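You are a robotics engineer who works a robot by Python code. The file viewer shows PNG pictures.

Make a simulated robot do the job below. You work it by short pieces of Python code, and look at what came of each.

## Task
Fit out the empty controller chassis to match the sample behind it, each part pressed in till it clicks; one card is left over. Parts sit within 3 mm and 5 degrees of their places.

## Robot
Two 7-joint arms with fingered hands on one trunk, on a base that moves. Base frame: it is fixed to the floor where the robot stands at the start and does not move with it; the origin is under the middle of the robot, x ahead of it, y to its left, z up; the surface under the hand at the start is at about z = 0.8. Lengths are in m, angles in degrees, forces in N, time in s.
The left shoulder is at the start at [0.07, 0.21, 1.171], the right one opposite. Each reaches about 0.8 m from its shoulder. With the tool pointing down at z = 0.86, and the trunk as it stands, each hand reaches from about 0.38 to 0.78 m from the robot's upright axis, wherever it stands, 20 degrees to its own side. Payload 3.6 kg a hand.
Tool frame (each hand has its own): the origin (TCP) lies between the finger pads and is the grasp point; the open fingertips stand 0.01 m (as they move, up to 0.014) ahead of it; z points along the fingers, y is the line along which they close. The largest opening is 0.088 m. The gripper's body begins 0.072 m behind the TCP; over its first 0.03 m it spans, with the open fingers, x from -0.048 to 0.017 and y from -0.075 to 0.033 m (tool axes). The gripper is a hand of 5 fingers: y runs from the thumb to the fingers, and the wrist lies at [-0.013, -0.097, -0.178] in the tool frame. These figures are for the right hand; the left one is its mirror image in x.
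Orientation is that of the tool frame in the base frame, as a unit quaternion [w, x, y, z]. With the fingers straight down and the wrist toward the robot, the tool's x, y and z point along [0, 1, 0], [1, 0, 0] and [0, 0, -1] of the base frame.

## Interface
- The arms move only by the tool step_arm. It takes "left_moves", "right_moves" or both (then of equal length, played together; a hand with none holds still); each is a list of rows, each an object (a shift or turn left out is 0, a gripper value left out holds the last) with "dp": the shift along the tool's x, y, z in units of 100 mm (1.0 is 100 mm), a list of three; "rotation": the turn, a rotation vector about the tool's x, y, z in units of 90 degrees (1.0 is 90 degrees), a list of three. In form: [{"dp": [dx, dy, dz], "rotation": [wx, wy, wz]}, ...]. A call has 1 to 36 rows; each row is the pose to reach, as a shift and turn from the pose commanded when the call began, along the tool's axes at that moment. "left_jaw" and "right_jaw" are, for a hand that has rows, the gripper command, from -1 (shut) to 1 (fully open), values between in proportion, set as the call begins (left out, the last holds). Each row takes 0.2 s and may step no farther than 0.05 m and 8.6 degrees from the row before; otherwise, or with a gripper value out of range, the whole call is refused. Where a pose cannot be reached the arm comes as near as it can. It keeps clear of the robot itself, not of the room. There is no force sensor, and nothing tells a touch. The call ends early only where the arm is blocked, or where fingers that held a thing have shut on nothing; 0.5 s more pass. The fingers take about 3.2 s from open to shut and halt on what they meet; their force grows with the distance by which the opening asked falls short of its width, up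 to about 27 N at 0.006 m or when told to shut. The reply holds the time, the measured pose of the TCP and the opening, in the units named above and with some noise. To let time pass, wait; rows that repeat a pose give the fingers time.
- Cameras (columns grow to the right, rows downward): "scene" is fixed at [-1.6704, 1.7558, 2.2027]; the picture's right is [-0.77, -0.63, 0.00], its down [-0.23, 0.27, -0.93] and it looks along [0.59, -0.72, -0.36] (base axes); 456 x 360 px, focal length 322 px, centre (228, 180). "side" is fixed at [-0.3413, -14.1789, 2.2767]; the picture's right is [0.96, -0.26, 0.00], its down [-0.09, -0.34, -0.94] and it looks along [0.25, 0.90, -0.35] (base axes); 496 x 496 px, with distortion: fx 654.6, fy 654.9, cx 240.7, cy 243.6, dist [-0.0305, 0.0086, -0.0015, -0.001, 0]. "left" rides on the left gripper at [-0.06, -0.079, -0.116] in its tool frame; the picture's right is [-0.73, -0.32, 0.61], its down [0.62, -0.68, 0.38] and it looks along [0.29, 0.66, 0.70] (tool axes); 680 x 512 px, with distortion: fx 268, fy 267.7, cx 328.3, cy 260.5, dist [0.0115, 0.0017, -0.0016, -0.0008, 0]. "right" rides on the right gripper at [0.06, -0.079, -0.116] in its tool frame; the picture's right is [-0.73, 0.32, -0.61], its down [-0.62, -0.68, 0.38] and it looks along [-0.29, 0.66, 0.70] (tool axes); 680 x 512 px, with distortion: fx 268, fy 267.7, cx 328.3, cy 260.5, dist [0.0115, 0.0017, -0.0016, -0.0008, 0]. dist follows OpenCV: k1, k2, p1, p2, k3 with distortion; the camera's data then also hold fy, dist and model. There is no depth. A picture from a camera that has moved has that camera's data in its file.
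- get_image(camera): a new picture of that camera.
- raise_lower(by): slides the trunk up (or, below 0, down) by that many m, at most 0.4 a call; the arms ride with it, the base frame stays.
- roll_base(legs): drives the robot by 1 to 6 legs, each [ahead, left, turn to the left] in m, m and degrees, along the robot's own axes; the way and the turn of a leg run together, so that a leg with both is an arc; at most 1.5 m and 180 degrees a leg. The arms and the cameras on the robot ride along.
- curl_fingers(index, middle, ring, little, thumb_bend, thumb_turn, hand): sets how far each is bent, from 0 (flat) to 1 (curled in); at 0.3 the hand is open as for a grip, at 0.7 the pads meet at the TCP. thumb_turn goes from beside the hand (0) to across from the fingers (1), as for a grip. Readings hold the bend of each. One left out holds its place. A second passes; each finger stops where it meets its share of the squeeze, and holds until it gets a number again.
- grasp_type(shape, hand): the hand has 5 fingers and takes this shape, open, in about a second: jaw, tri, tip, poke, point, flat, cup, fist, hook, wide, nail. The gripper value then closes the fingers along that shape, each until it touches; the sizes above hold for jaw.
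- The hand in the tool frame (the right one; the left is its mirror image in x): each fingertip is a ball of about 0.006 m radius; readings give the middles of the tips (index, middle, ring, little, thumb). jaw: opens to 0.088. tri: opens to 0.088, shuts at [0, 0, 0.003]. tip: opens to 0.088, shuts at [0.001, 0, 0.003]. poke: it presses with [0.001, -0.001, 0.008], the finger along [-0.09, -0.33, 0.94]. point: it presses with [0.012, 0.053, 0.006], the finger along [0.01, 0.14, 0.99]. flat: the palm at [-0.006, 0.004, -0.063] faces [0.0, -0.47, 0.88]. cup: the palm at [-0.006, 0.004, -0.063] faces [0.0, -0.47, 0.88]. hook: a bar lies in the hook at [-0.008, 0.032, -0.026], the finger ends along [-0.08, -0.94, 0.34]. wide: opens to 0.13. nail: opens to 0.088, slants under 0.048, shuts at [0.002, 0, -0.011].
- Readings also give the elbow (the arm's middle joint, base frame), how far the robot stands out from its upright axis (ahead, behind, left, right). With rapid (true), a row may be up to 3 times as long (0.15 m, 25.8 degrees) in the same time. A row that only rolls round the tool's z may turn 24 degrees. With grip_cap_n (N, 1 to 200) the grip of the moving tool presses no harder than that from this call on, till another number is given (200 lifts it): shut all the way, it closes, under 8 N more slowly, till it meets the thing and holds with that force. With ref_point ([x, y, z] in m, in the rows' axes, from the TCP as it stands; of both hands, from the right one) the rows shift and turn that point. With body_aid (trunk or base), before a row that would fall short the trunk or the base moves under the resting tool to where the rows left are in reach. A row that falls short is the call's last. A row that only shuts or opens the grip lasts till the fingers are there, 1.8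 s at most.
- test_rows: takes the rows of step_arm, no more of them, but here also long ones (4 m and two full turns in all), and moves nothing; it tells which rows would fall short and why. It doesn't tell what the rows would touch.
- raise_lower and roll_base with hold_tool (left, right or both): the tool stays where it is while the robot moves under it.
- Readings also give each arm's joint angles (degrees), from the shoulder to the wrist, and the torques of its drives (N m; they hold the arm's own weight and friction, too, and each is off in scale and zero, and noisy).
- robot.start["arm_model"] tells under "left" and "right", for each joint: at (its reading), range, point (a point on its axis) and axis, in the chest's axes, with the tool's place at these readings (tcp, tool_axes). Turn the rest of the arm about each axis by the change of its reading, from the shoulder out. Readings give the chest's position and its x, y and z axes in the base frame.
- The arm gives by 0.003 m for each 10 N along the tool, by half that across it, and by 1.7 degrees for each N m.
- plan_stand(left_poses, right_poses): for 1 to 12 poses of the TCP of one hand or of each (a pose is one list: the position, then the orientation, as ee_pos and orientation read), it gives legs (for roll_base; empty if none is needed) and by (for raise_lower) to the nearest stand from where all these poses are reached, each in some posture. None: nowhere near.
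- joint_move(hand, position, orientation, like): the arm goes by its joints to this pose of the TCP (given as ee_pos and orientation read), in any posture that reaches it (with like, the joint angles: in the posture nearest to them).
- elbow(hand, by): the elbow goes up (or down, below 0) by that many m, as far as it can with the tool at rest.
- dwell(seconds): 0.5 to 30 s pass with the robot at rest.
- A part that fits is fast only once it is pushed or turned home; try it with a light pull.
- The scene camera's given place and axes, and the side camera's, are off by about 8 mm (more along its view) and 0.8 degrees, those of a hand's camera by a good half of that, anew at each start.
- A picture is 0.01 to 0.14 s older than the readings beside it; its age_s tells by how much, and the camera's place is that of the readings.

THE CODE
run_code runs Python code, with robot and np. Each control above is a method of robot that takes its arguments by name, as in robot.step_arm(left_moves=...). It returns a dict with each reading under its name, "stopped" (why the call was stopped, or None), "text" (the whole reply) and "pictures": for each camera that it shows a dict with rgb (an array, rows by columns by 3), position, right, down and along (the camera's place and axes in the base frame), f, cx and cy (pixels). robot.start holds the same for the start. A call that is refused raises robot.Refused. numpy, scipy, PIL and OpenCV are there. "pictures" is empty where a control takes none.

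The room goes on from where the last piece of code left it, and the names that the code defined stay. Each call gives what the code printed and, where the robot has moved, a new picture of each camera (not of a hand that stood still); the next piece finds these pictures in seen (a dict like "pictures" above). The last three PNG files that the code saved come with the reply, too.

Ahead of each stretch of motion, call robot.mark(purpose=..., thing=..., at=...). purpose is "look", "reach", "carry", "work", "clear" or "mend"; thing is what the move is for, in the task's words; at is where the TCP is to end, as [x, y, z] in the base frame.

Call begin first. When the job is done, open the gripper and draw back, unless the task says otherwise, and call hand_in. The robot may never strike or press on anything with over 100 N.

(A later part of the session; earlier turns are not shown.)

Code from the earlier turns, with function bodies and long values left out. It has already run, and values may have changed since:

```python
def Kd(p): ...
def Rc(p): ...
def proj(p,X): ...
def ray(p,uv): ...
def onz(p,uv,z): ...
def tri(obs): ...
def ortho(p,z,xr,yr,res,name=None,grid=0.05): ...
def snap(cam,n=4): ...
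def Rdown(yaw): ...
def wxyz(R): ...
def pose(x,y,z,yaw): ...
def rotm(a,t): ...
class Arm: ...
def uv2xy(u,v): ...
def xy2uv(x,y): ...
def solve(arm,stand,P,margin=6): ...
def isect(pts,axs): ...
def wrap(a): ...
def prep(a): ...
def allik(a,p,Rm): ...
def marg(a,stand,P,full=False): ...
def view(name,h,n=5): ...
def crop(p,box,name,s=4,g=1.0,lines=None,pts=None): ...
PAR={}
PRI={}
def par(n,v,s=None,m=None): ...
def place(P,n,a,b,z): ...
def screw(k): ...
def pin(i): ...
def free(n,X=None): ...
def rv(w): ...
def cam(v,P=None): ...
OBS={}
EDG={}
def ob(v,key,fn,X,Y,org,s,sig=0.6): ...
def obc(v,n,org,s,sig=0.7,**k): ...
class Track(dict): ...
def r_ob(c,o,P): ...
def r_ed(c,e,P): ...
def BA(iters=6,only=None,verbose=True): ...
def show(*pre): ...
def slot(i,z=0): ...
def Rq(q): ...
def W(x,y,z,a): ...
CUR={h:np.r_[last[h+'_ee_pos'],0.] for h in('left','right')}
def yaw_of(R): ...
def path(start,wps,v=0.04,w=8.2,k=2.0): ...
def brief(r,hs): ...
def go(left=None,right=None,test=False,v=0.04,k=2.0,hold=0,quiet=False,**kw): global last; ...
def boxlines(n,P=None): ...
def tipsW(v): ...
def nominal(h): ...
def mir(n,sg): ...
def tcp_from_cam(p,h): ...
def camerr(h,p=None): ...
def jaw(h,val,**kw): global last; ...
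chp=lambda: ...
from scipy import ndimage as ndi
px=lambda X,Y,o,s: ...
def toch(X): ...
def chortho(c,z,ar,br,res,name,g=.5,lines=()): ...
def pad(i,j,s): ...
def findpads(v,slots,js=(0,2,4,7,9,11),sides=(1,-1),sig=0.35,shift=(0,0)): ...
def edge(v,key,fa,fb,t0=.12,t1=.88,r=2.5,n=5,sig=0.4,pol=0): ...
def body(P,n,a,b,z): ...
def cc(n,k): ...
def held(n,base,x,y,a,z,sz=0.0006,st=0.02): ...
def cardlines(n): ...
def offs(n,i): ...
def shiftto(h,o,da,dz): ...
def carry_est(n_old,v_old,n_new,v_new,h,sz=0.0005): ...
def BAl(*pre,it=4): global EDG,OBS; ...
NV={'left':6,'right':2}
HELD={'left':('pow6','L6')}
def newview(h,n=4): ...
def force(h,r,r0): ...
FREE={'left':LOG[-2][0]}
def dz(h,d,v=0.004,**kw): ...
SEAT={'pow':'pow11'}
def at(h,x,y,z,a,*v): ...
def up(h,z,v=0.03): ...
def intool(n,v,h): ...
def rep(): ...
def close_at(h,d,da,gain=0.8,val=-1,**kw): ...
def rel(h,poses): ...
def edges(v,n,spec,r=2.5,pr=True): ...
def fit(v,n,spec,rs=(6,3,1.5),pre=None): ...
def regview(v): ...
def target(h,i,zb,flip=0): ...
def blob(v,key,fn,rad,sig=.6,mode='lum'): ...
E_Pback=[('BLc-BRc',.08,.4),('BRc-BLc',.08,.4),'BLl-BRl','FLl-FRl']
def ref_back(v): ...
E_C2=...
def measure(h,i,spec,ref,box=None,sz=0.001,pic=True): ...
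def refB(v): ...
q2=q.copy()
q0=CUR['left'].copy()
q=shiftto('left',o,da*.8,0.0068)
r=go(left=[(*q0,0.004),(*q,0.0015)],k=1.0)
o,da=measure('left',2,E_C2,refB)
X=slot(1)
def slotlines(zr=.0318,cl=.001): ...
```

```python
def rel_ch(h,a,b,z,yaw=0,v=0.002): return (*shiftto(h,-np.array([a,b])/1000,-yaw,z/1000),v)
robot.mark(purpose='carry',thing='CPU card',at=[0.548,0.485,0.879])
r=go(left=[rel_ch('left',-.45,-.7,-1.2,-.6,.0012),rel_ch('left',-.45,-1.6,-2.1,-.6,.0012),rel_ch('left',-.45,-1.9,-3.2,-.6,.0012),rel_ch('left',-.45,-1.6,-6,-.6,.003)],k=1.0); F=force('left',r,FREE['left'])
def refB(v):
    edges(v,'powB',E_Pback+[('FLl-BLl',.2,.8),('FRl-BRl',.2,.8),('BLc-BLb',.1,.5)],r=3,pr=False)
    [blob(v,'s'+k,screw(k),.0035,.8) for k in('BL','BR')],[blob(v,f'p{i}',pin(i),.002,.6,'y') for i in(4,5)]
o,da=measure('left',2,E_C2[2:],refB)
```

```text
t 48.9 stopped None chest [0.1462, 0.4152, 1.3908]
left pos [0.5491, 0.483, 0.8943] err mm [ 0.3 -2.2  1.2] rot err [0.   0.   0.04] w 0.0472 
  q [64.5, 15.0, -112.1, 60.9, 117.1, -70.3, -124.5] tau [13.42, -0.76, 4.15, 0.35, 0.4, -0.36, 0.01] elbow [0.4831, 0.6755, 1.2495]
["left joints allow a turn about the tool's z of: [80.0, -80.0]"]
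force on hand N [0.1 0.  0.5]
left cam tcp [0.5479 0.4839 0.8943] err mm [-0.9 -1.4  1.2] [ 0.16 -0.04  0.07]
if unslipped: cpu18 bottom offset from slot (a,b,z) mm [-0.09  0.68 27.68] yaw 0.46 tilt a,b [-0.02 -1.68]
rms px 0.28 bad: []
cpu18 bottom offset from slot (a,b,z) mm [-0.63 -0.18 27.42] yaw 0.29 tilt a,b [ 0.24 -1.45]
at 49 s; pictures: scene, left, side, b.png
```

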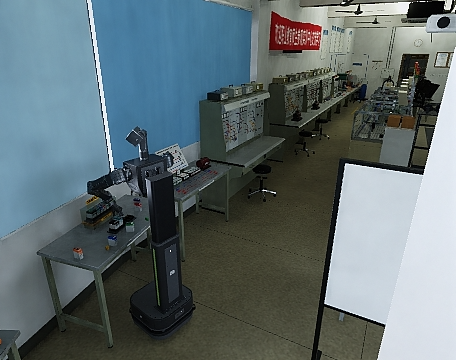

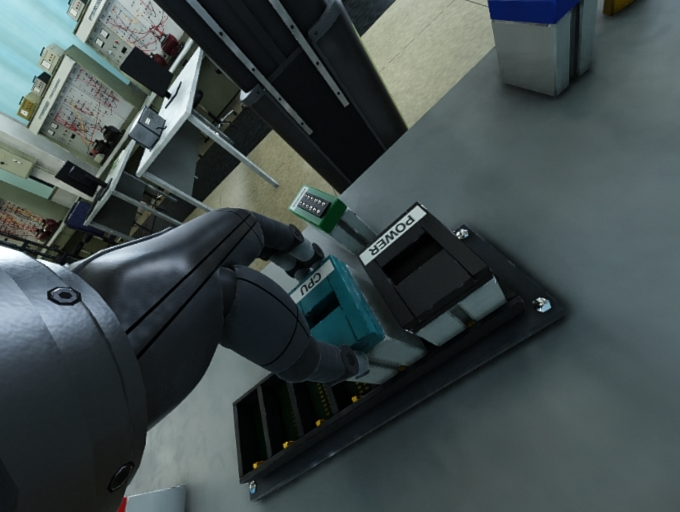

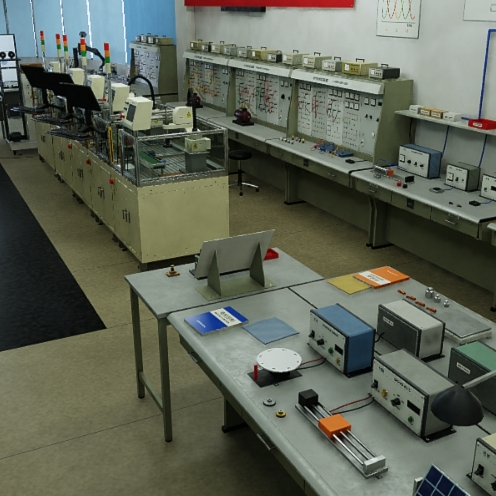

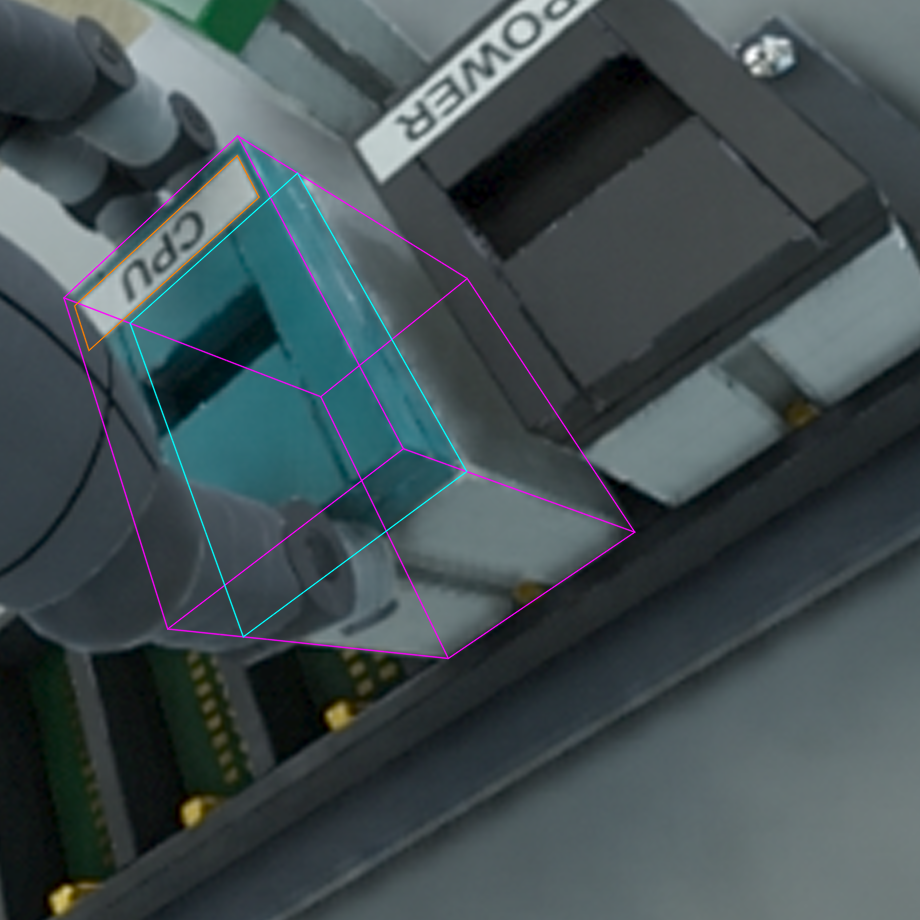

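```python
FREE['left']=r
def press(h,n,i,thing,over=9.5,seat=12.2):
    o=toch(body(PAR,n,0,0,0.062))[0]-[0,PAR[f'pb{i}'],0]; d=PAR[n+'_z']*1000-seat
    robot.mark(purpose='work',thing=thing,at=[*slot(i)[:2],float(CUR[h][2]-d/1000)])
    r=go(**{h:[rel_ch(h,-o[0]*800,-o[1]*800,-d+3,0,.006),rel_ch(h,-o[0]*800,-o[1]*800,-d-over,0,.004)]},k=1.0); force(h,r,FREE[h]); return r
r=press('left','cpu18',2,'CPU card')
E_Cin=['FLc-BLc',('BLc-BRc',.08,.3),('BLl-BRl',.1,.85),('FLl-FRl',.1,.85),('BRb-BRc',.42,.58),('FLl-BLl',.2,.8)]
o,da=measure('left',2,E_Cin,refB,sz=.003)
```

```text
t 50.8 stopped None chest [0.1436, 0.4156, 1.3925]
left pos [0.5467, 0.4851, 0.8749] err mm [-1.9 -1.5  6.5] rot err [0.07 0.09 0.04] w 0.0472 
  q [62.1, 12.4, -112.9, 54.4, 118.4, -70.4, -128.5] tau [6.72, -0.79, 0.07, -0.33, -0.7, 1.56, -0.2] elbow [0.4793, 0.6612, 1.2388]
["left joints allow a turn about the tool's z of: [70.0, -90.0]"]
force on hand N [-0.1  2.6 22.9]
left cam tcp [0.5467 0.484  0.8754] err mm [-1.8 -2.6  7. ] [0.09 0.14 0.09]
if unslipped: cpu19 bottom offset from slot (a,b,z) mm [-0.59  1.57  8.42] yaw 0.29 tilt a,b [ 0.41 -1.47]
rms px 0.44 bad: [(('L19', 'sBR'), [3.3, -0.2])]
cpu19 bottom offset from slot (a,b,z) mm [ 0.87  2.07 13.62] yaw 1.33 tilt a,b [-0.06 -0.5 ]
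at 51 s; pictures: scene, left, side, b.png
```

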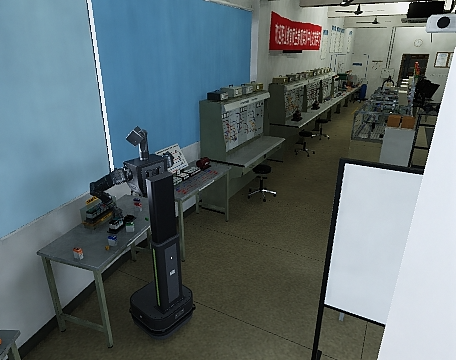

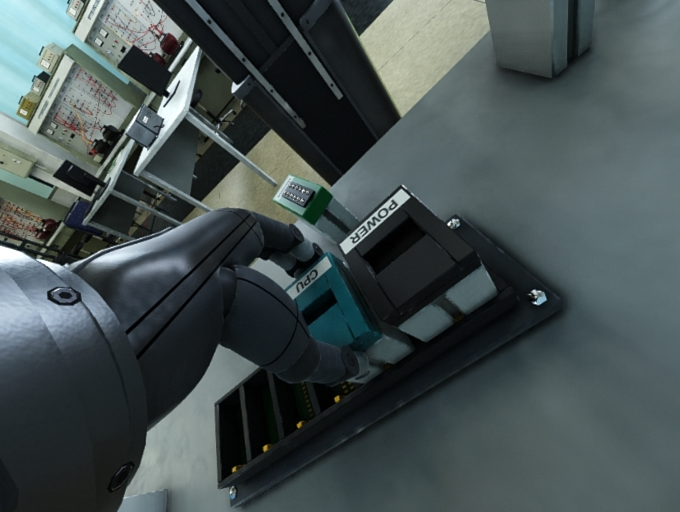

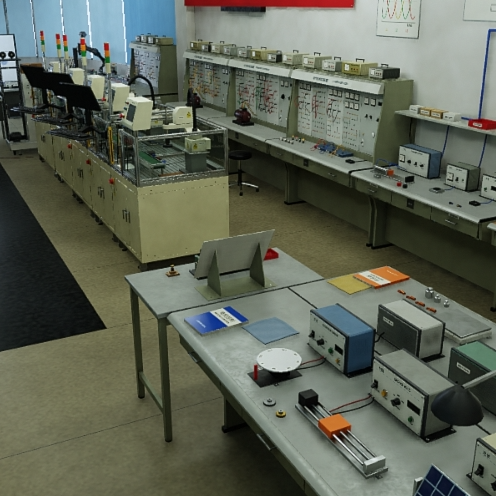

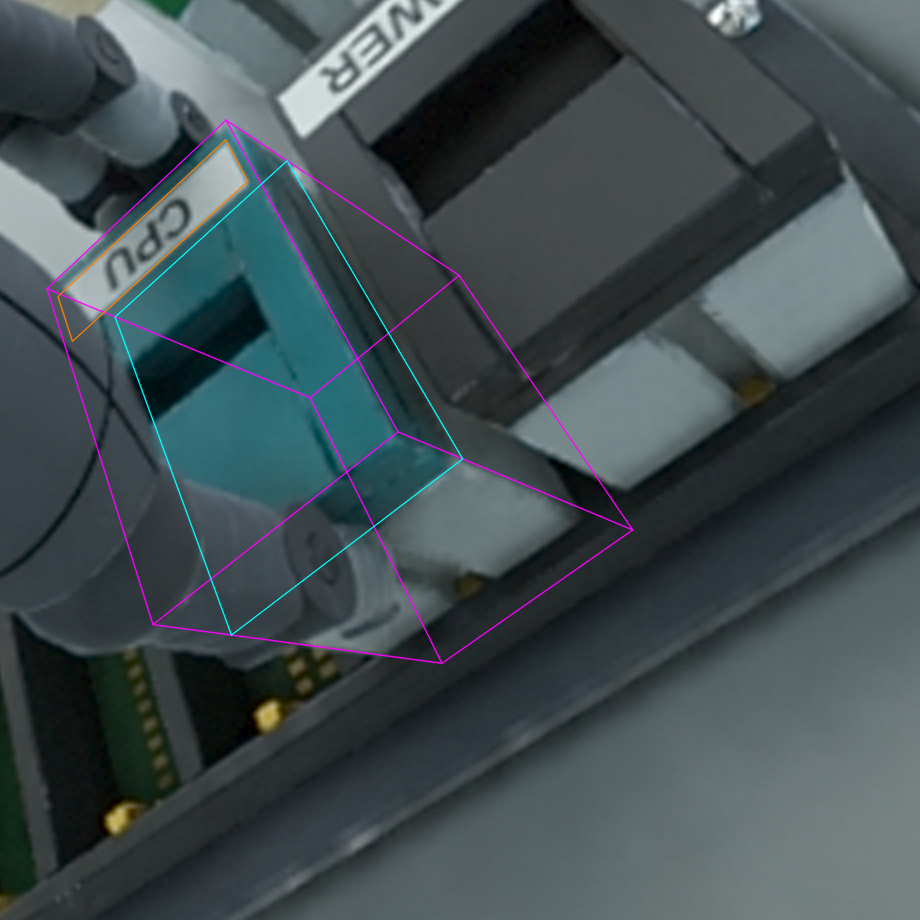

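```python
E_Cin=[('BLc-BRc',.08,.3),('BLl-BRl',.1,.85),('FLl-FRl',.1,.85),('BRb-BRc',.42,.58),('FLl-BLl',.2,.8)]
def upright(n,v,spec):
    for k in list(EDG):
        if k[0]==v and k[1].startswith('e'+n): del EDG[k]
    PRI[n+'_ta']=(0,.003);PRI[n+'_tb']=(0,.003); fit(v,n,spec,rs=(3,1.5))
upright('cpu19','L19',E_Cin); offs('cpu19',2)
r=dz('left',0.0105,v=0.004)
o,da=measure('left',2,E_Cin,refB,sz=.003); upright(*HELD['left'],E_Cin); offs(HELD['left'][0],2)
crop(cam(HELD['left'][1]),(270,170,520,420),'b.png',4,.6,cardlines(HELD['left'][0])+cardlines('powB'))
```

```text
rms px 0.44 bad: [(('L19', 'sBR'), [3.3, -0.2])]
rms px 0.45 bad: [(('L19', 'sBR'), [3.3, -0.2])]
cpu19 bottom offset from slot (a,b,z) mm [ 0.21  0.76 13.1 ] yaw 0.36 tilt a,b [ 0.1  -0.05]
t 51.9 stopped None chest [0.1457, 0.4158, 1.3894]
left pos [0.5476, 0.4865, 0.8774] err mm [-1.  -0.1 -1.5] rot err [0.07 0.09 0.04] w 0.0472 
  q [62.7, 13.3, -112.9, 56.6, 117.8, -70.0, -127.2] tau [15.2, -0.97, 4.98, 1.29, 0.71, -0.4, 0.09] elbow [0.4789, 0.6681, 1.2407]
["left joints allow a turn about the tool's z of: [80.0, -80.0]"]
  tips [[-0.0069, 0.0313, 0.0036], [0.0067, 0.0319, 0.0034], [-0.0005, -0.0318, 0.0027]]
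force on hand N [-0.1  1.  -3.5]
left cam tcp [0.5463 0.4846 0.878 ] err mm [-2.2 -2.  -0.9] [0.17 0.06 0.05]
if unslipped: cpu20 bottom offset from slot (a,b,z) mm [ 0.33  0.94 15.43] yaw 0.29 tilt a,b [ 0.03 -0.1 ]
rms px 0.37 bad: [(('L20', 'sBR'), [2.7, -0.6])]
cpu20 bottom offset from slot (a,b,z) mm [ 0.02  0.5  12.77] yaw -0.01 tilt a,b [-0.08 -0.05]
rms px 0.37 bad: [(('L20', 'sBR'), [2.7, -0.6])]
rms px 0.37 bad: [(('L20', 'sBR'), [2.7, -0.6])]
cpu20 bottom offset from slot (a,b,z) mm [ 0.02  0.5  12.82] yaw 0.12 tilt a,b [-0.03  0.01]
at 52 s; pictures: scene, side, b.png
```

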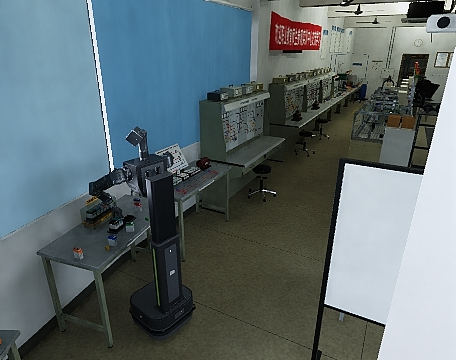

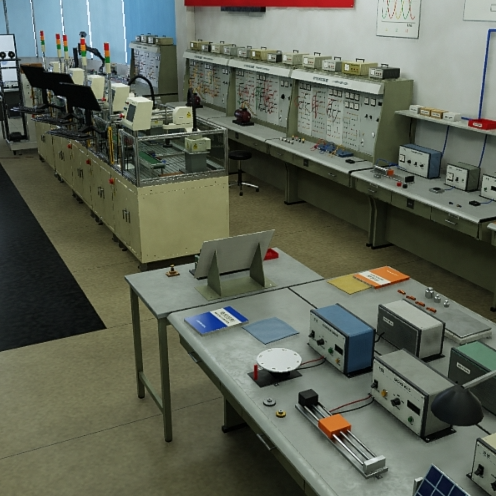

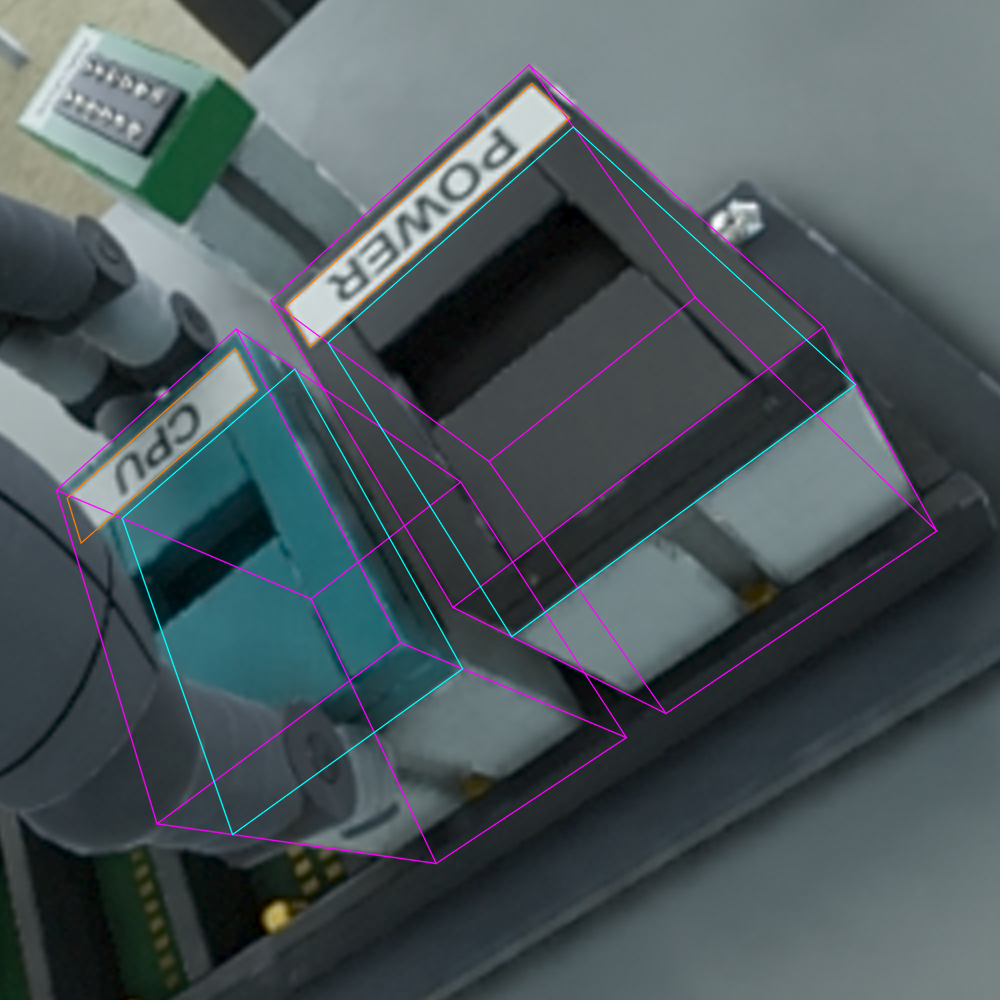

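```python
SEAT['cpu']='cpu20'
for k in list(OBS):
    if k[1]=='sBR' and k[0] in('L19','L20'): del OBS[k]
for v in('L14','L15'): edges(v,'blue',['FRc-BRc','BRc-BLc','FRb-BRb',('FRt-FRc',.2,.8),('BLc-BLb',.1,.4)],r=2.5,pr=False)
BAl('blue','L14','L15','L0'); show('blue')
x,y,a=PAR['blue_x'],PAR['blue_y'],np.degrees(PAR['blue_a'])
wl=[up('left',.925),(.47,.57,.945,-70),at('left',x,y,.92,a),at('left',x,y,.8665,a,.025)]
s3=slot(3)
go(left=wl,test=True)
print(robot.test_rows(left_moves=rel('left',[W(*w[:4]) for w in wl]+[W(x,y,.90,a),W(.47,.60,.97,15),W(*s3[:2],.97,20),W(*s3[:2],.87,20)]))['text'])
```

```text
rms px 0.42 bad: [(('L0', 'powFLb'), [1.3, -0.1]), (('L0', 'blueFRt'), [0.3, 1.3]), (('L0', 'blueBRb'), [1.6, -0.3]), (('L0', 'orangeFRt'), [-0.9, 1.4]), (('L0', 'orangeFLb'), [0.3, -1.3]), (('L14', 'eblueBRc-BLc'), [-0.4, -1.1, 3.3, 0.1, -0.2]), (('L15', 'eblueBRc-BLc'), [-0.6, -1.1, 2.7, 1.2])]
blue_x=355.5±0.2  blue_y=663.4±0.2  blue_a=20.58±0.27°
28 every row is in reach
left fingertips at the last pose, as now bent (base frame): [[0.387, 0.668, 0.864], [0.382, 0.681, 0.864], [0.343, 0.682, 0.922], [0.339, 0.691, 0.926], [0.325, 0.651, 0.864]]
left hand would fall short: row 7 (row 7: the arm would meet the robot's body; short by 0.016 m and 0.0 degrees; another posture of the arm reaches the last pose; with body_aid the robot looks for a place from which the rows are in reach)
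left fingertips at the last pose, as now bent (base frame): [[0.594, 0.448, 0.868], [0.589, 0.461, 0.868], [0.55, 0.462, 0.926], [0.546, 0.471, 0.93], [0.532, 0.432, 0.868]]
at 52 s; pictures: scene, side
```

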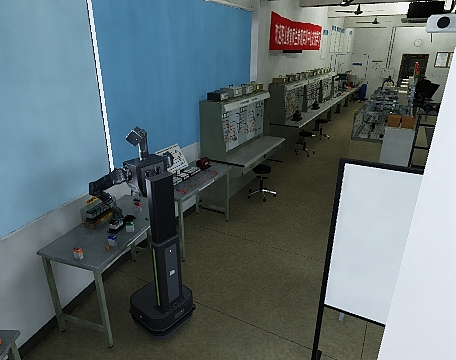

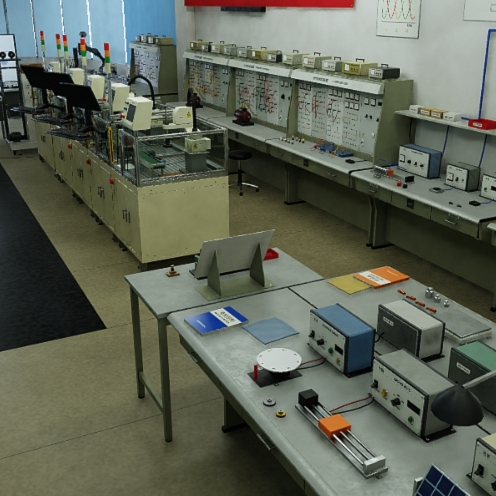

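```python
def T_(h,wps,label=''):
    t=robot.test_rows(**{h+'_moves':rel(h,[W(*w[:4]) if len(w)>2 else w for w in wps])})['text'].split('\n')[0]; print(label,t[:230])
def UV(u,v,z,a): return (*uv2xy(u,v),z,a)
print([xy2uv(*slot(i)[:2]).round(3) for i in range(1,7)],xy2uv(PAR['green_x'],PAR['green_y']))
T_('left',wl+[(x,y,.90,a),(.47,.55,.915,10),(*s3[:2],.915,20),(*s3[:2],.87,20)],'low')
T_('left',wl+[(x,y,.90,a),(.47,.60,.965,10),(*s3[:2],.965,10),(*s3[:2],.92,20),(*s3[:2],.87,20)],'over')
T_('left',wl+[(x,y,.90,a),(.47,.60,.965,10),(*s3[:2],.965,15),(*s3[:2],.94,20),(*s3[:2],.87,20)],'over15')
s6=slot(6); ox,oy,oa=PAR['orange_x'],PAR['orange_y'],np.degrees(PAR['orange_a'])
for dlt in(0,-90,-180):
    T_('left',[up('left',.925),(.47,.7,.945,-70),(ox,oy,.92,oa+dlt),(ox,oy,.866,oa+dlt),(ox,oy,.92,oa+dlt),(.5,.62,.965,oa+dlt),(*s6[:2],.965,15+dlt),(*s6[:2],.91,20+dlt),(*s6[:2],.87,20+dlt)],f'orange {dlt}')
```

```text
[array([0.681, 0.321]), array([0.681, 0.268]), array([0.681, 0.226]), array([0.681, 0.189]), array([0.68 , 0.152]), array([0.68 , 0.115])] [0.55903143 0.28310325]
low every row is in reach
over every row is in reach
over15 every row is in reach
orange 0 left hand would fall short: row 3, 7, 8, 9 (row 3: the arm can't take that pose from this posture; short by 0.143 m and 51.0 degrees; another posture of the arm reaches the last pose; with body_aid the robot looks for a place from
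orange -90 every row is in reach
orange -180 left hand would fall short: row 7, 8, 9 (row 7: joint 3, 5, 6 at its end (1 is at the shoulder); short by 0.013 m and 0.0 degrees; the last pose is in reach with the trunk moved by -0.1 m; with body_aid the robot looks for a place
at 52 s; pictures: scene, side
```

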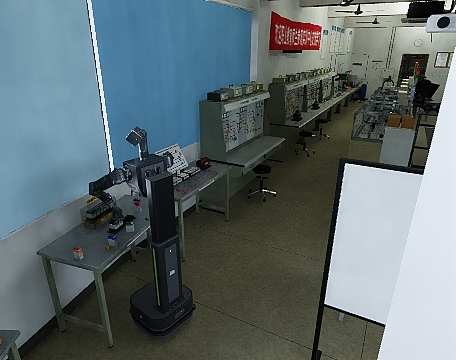

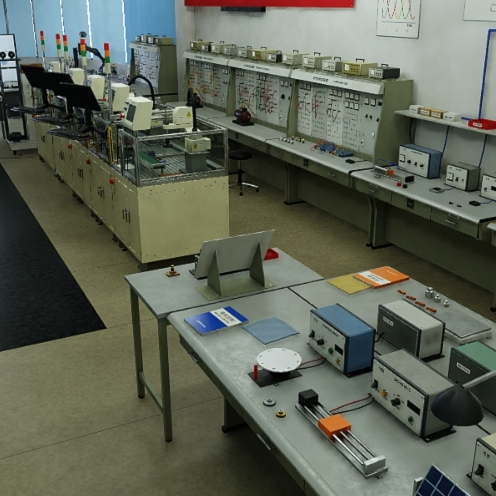

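```python
robot.mark(purpose='clear',thing='CPU card',at=[0.548,0.485,0.925])
r=jaw('left',0.7)
robot.mark(purpose='reach',thing='INPUT card',at=[x,y,0.8665])
r=go(left=wl,left_jaw=1)
v=newview('left')
E_IO_L=['FLb-FRb','FRb-BRb',('BRc-BRb',.28,.88),'FRc-BRc',('FRc-FLc',.08,.5),('BRl-BLl',.1,.7),('FRl-FLl',.1,.6),('FRl-BRl',.2,.8)]
PAR['lmio']=0.002; PRI['lmio']=(0.002,0.0002); EDG.pop(('R2','eredFLl-BLl'))
fit(v,'blue',E_IO_L,rs=(5,2,1.5)); d,da=intool('blue',v,'left')
crop(cam(v),(270,220,500,450),'b.png',4,.7,cardlines('blue'))
```

```text
t 53.5 stopped None chest [0.1453, 0.416, 1.3912]
left pos [0.547, 0.4849, 0.8791] err mm [-1.6 -1.7  0.2] rot err [0.   0.   0.04] w 0.0743 
  q [62.8, 13.5, -112.9, 57.1, 117.7, -69.9, -127.0] tau [13.17, -0.5, 3.52, 0.51, 0.34, -0.26, 0.02] elbow [0.4803, 0.6689, 1.2435]
["left joints allow a turn about the tool's z of: [80.0, -80.0]"]
  tips [[-0.0076, 0.0435, 0.0026], [0.0074, 0.0435, 0.0019], [0.0204, -0.0064, -0.0475], [0.0308, -0.0072, -0.0513], [-0.0004, -0.0441, 0.002]] [0.36, 0.36, 0.96, 0.97, 0.37, 0.98]
t 60.0 stopped None chest [0.1445, 0.4171, 1.3898]
left pos [0.3545, 0.6635, 0.8683] err mm [-0.8 -1.4  2.8] rot err [0.07 0.09 0.03] w 0.088 
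  q [-6.5, 59.3, -73.5, 120.4, -29.9, -72.5, 114.3] tau [1.02, 6.83, 0.86, 3.88, -0.43, -0.16, 0.01] elbow [0.2028, 0.8762, 1.2077]
["left joints allow a turn about the tool's z of: [280.0, -10.0]"]
left cam tcp [0.3545 0.6634 0.8668] err mm [-0.8 -1.6  1.3] [-0.02  0.1   0.08]
rms px 0.36 bad: [(('L21', 'eblueFRc-FLc'), [-1.4, -1.2, -0.7, -0.1, 0.2])]
rms px 0.34 bad: [(('L21', 'eblueFRc-FLc'), [-1.4, -1.1, -0.6, -0.0, 0.1])]
rms px 0.34 bad: [(('L21', 'eblueFRc-FLc'), [-1.4, -1.1, -0.6, 0.0, 0.1])]
blue top centre in tool mm [-0.  -0.5 -9. ] yaw -0.11
at 60 s; pictures: scene, left, side, b.png
```

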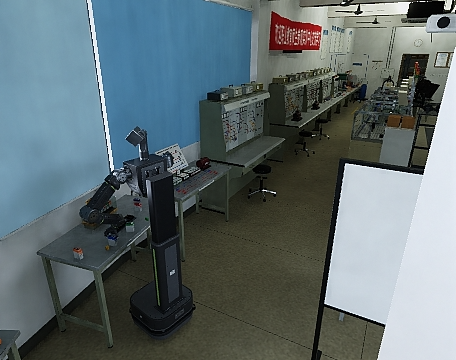

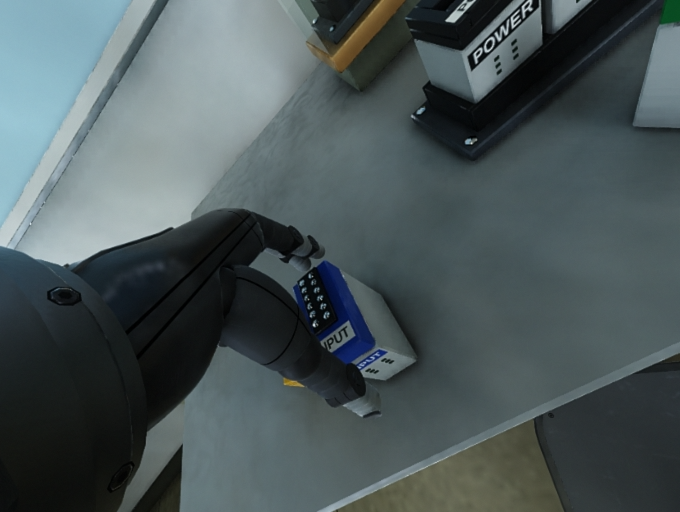

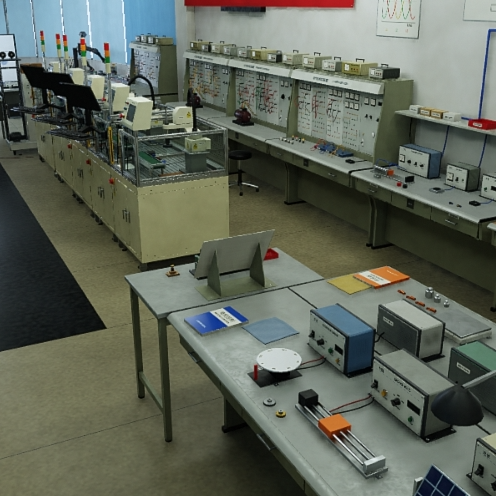

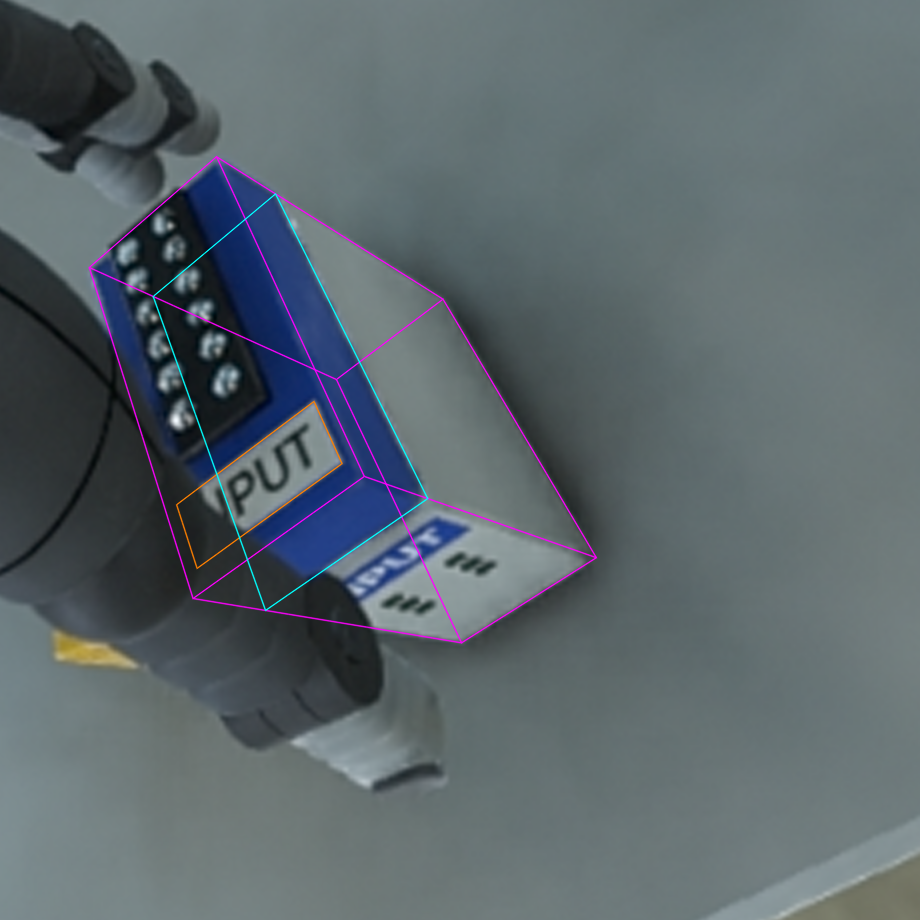

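```python
def grab(h,base,spec,d=(0,0),da=0,**kw):
    r=close_at(h,np.array(d),da,**kw); v=newview(h); n=base+str(NV[h])
    held(n,base,PAR[base+'_x'],PAR[base+'_y'],np.degrees(PAR[base+'_a']),0,sz=.0002,st=.005); HELD[h]=(n,v)
    fit(v,n,spec,rs=(5,2,1.5)); intool(n,v,h); return r
E_IO_Lh=['FLb-FRb','FRb-BRb',('BRc-BRb',.28,.88),'FRc-BRc',('FRc-FLc',.1,.3),('BRl-BLl',.1,.7),('FRl-FLl',.1,.5),('FRl-BRl',.2,.8),('FLb-FLc',.08,.4)]
r=grab('left','blue',E_IO_Lh)
T=target('left',3,.043); print(T)
Bv=np.array([-np.sin(PAR['ch_a']),np.cos(PAR['ch_a'])]); Av=np.array([Bv[1],-Bv[0]])
wl=[(CUR['left'][0]+.003,CUR['left'][1],.895,18,.03),(.43,.62,.968,8),(*(T[:2]-.008*Bv),.968,12),(*(T[:2]-.003*Bv),.938,18,.02),(*T,.015)]
go(left=wl,test=True)
```

```text
t 62.3 stopped None chest [0.1444, 0.417, 1.3898]
left pos [0.3551, 0.6614, 0.8664] err mm [-0.2 -3.5  0.9] rot err [0.04 0.25 0.03] w 0.044 
  q [-6.5, 59.2, -73.5, 120.3, -29.7, -72.5, 114.2] tau [1.28, 7.09, 1.16, 3.63, -0.41, -0.21, -0.03] elbow [0.2021, 0.8766, 1.2103]
["left joints allow a turn about the tool's z of: [280.0, -10.0]"]
  tips [[-0.0067, 0.0325, 0.0027], [0.0069, 0.0331, 0.0029], [0.0205, -0.0066, -0.0513], [0.0295, -0.0068, -0.0566], [-0.0002, -0.0317, 0.0032]] [0.46, 0.46, 0.99, 1.0, 0.55, 1.0]
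left cam tcp [0.3549 0.6628 0.868 ] err mm [-0.4 -2.2  2.5] [-0.01  0.16  0.04]
rms px 0.15 bad: []
rms px 0.26 bad: []
rms px 0.26 bad: []
blue22 top centre in tool mm [ 0.4 -0.3 -8.7] yaw -0.25
[ 0.56269129  0.4460032   0.90929027 20.0374533 ]
15 every row is in reach
left fingertips at the last pose, as now bent (base frame): [[0.594, 0.449, 0.907], [0.59, 0.462, 0.907], [0.549, 0.462, 0.961], [0.546, 0.47, 0.966], [0.532, 0.433, 0.907]]
at 62 s; pictures: scene, left, side
```

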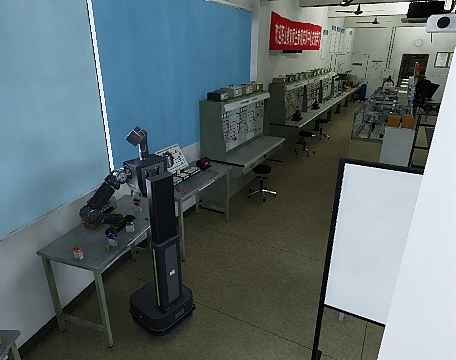

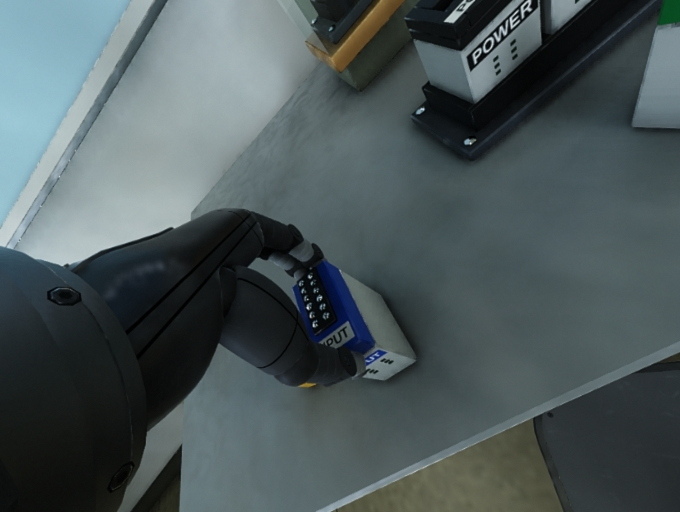

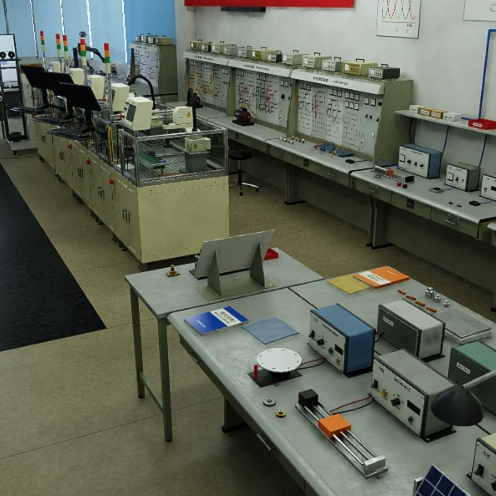

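```python
robot.mark(purpose='carry',thing='INPUT card',at=[T[0],T[1],0.879])
r=go(left=wl); FREE['left']=r
def coarse(v,slots):
    c=cam(v); a=c['rgb'].astype(float); g=ndi.gaussian_filter((a[...,0]+a[...,1])/2-.5*a[...,2],.7)
    uv=proj(c,[pad(i,j,s)(PAR) for i in slots for j in range(12) for s in(1,-1)]+[pin(i)(PAR) for i in slots]*2); best=(-1,)
    for dx in np.arange(-4,4.1,.5):
        for dy in np.arange(-4,4.1,.5):
            s=ndi.map_coordinates(g,[uv[:,1]+dy,uv[:,0]+dx],order=1).mean()
            if s>best[0]: best=(s,dx,dy)
    return np.array(best[1:])
def refP(slots,js=(0,2,4,7,9,11)):
    def f(v):
        for k in list(OBS):
            if k[0]==v and k[1][0]=='q': del OBS[k]
        for i in slots: findpads(v,(i,),js=js,shift=coarse(v,(i,)))
    return f
o,da=measure('left',3,E_IO_Lh,refP((4,5,6)),sz=.0007)
crop(cam(HELD['left'][1]),(270,150,600,450),'b.png',4,.55,cardlines(HELD['left'][0])+slotlines(),chp()+[pad(i,j,1)(PAR) for i in(4,5,6) for j in(0,11)])
```

```text
t 66.4 stopped None chest [0.1452, 0.4148, 1.3904]
left pos [0.5619, 0.4453, 0.9088] err mm [-0.8 -0.7 -0.5] rot err [ 0.2   0.28 -0.25] w 0.0435 
  q [-0.6, -1.1, -37.0, 96.4, -32.7, -76.6, 59.1] tau [5.16, -3.48, -0.25, 5.97, -0.45, 0.39, 0.01] elbow [0.2317, 0.604, 1.0847]
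["left joints allow a turn about the tool's z of: [250.0, -10.0]"]
left cam tcp [0.5627 0.444  0.9096] err mm [ 0.1 -2.   0.3] [ 0.05  0.16 -0.21]
if unslipped: blue23 bottom offset from slot (a,b,z) mm [ 0.18  0.57 42.82] yaw -0.3 tilt a,b [-0.01 -0.15]
rms px 0.18 bad: []
blue23 bottom offset from slot (a,b,z) mm [ 0.39  0.89 42.68] yaw -0.69 tilt a,b [-0.15 -0.31]
at 66 s; pictures: scene, left, side, b.png
```

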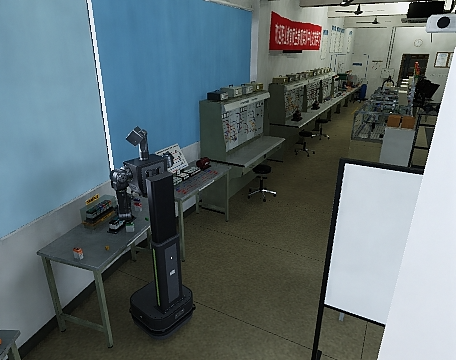

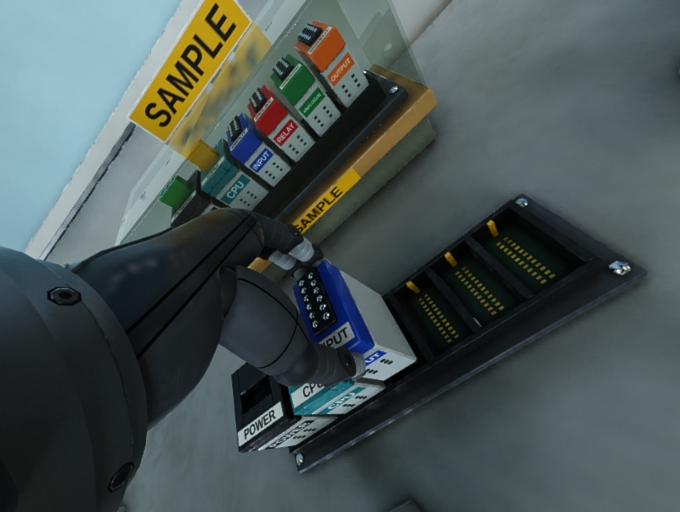

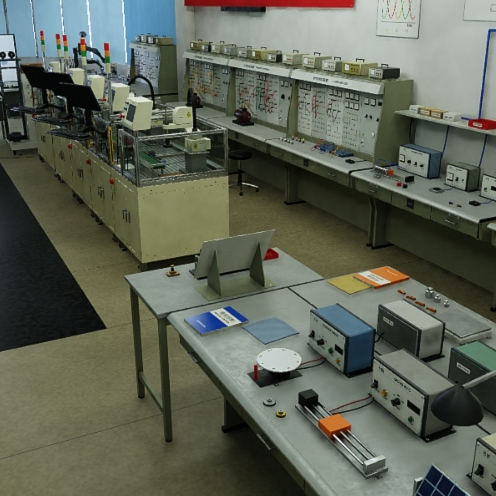

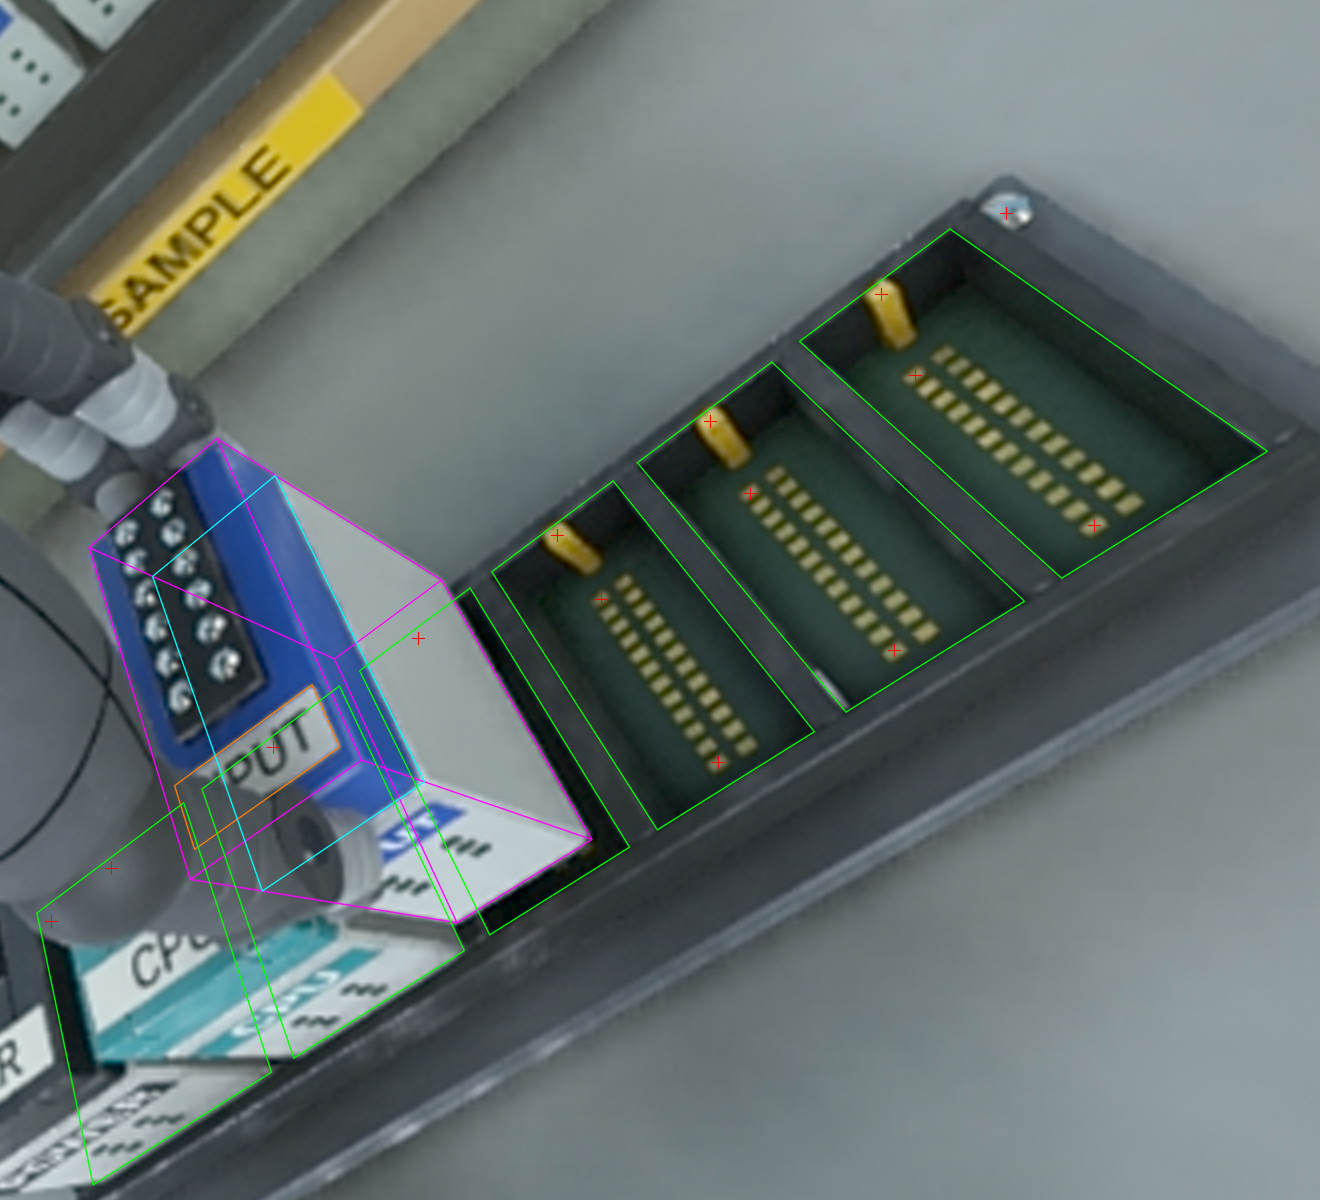

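```python
def torim(h,o,da,zb=33.3):
    d=o[2]*1000-zb
    r=go(**{h:[rel_ch(h,-o[0]*1000,-o[1]*1000,-d*.35,-da,.004),rel_ch(h,-o[0]*1000,-o[1]*1000,-d,-da,.006)]},k=1.0); FREE[h]=r; return r
def enter(h,o,da,gain=.9):
    d=o[2]*1000-31.8; a,b=-o[0]*1000*gain,-o[1]*1000*gain
    r=go(**{h:[rel_ch(h,a,b,-max(d-1.2,0.1),-da*.8,.0012),rel_ch(h,a,b,-d-3.5,-da*.8,.002)]},k=1.0); return force(h,r,FREE[h])
r=torim('left',o,da)
o,da=measure('left',3,E_IO_Lh,refP((4,5,6)),sz=.0007)
if np.abs(o[:2]).max()<0.0012:
    F=enter('left',o,da); o,da=measure('left',3,E_IO_Lh[2:-1],refP((4,5,6)),sz=.0007)
```

```text
t 67.5 stopped None chest [0.1452, 0.4148, 1.3904]
left pos [0.5604, 0.4424, 0.9007] err mm [-2.2 -2.6  0.8] rot err [ 0.29  0.22 -0.11] w 0.0438 
  q [-0.7, -1.7, -37.0, 94.3, -33.7, -75.8, 60.7] tau [5.07, -4.61, -0.58, 5.38, -0.53, 0.4, 0.08] elbow [0.2335, 0.5986, 1.0832]
["left joints allow a turn about the tool's z of: [250.0, -10.0]"]
left cam tcp [0.5617 0.4431 0.8991] err mm [-0.9 -1.9 -0.8] [ 0.28  0.24 -0.12]
if unslipped: blue24 bottom offset from slot (a,b,z) mm [-1.25  0.08 33.64] yaw 0.13 tilt a,b [-0.16 -0.51]
rms px 0.2 bad: []
blue24 bottom offset from slot (a,b,z) mm [-1.19 -0.57 33.64] yaw 1.1 tilt a,b [-0.17 -0.45]
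t 68.8 stopped None chest [0.1452, 0.4149, 1.3904]
left pos [0.5616, 0.4431, 0.8959] err mm [-1.9 -2.8  1.3] rot err [ 0.04  0.25 -0.06] w 0.0438 
  q [-0.7, -1.2, -37.0, 93.8, -33.1, -74.4, 60.5] tau [5.02, -3.61, -0.4, 5.37, -0.52, 0.42, 0.08] elbow [0.232, 0.6031, 1.0848]
["left joints allow a turn about the tool's z of: [240.0, -10.0]"]
force on hand N [-0.5 -0.3  0.6]
left cam tcp [0.561  0.4437 0.8953] err mm [-2.4 -2.1  0.7] [ 0.06  0.18 -0.04]
if unslipped: blue25 bottom offset from slot (a,b,z) mm [-0.72 -0.53 29.31] yaw 0.28 tilt a,b [-0.16 -0.23]
rms px 0.21 bad: []
blue25 bottom offset from slot (a,b,z) mm [-0.44 -0.31 29.35] yaw 0.28 tilt a,b [-0.36 -0.45]
at 69 s; pictures: scene, left, side, b.png
```

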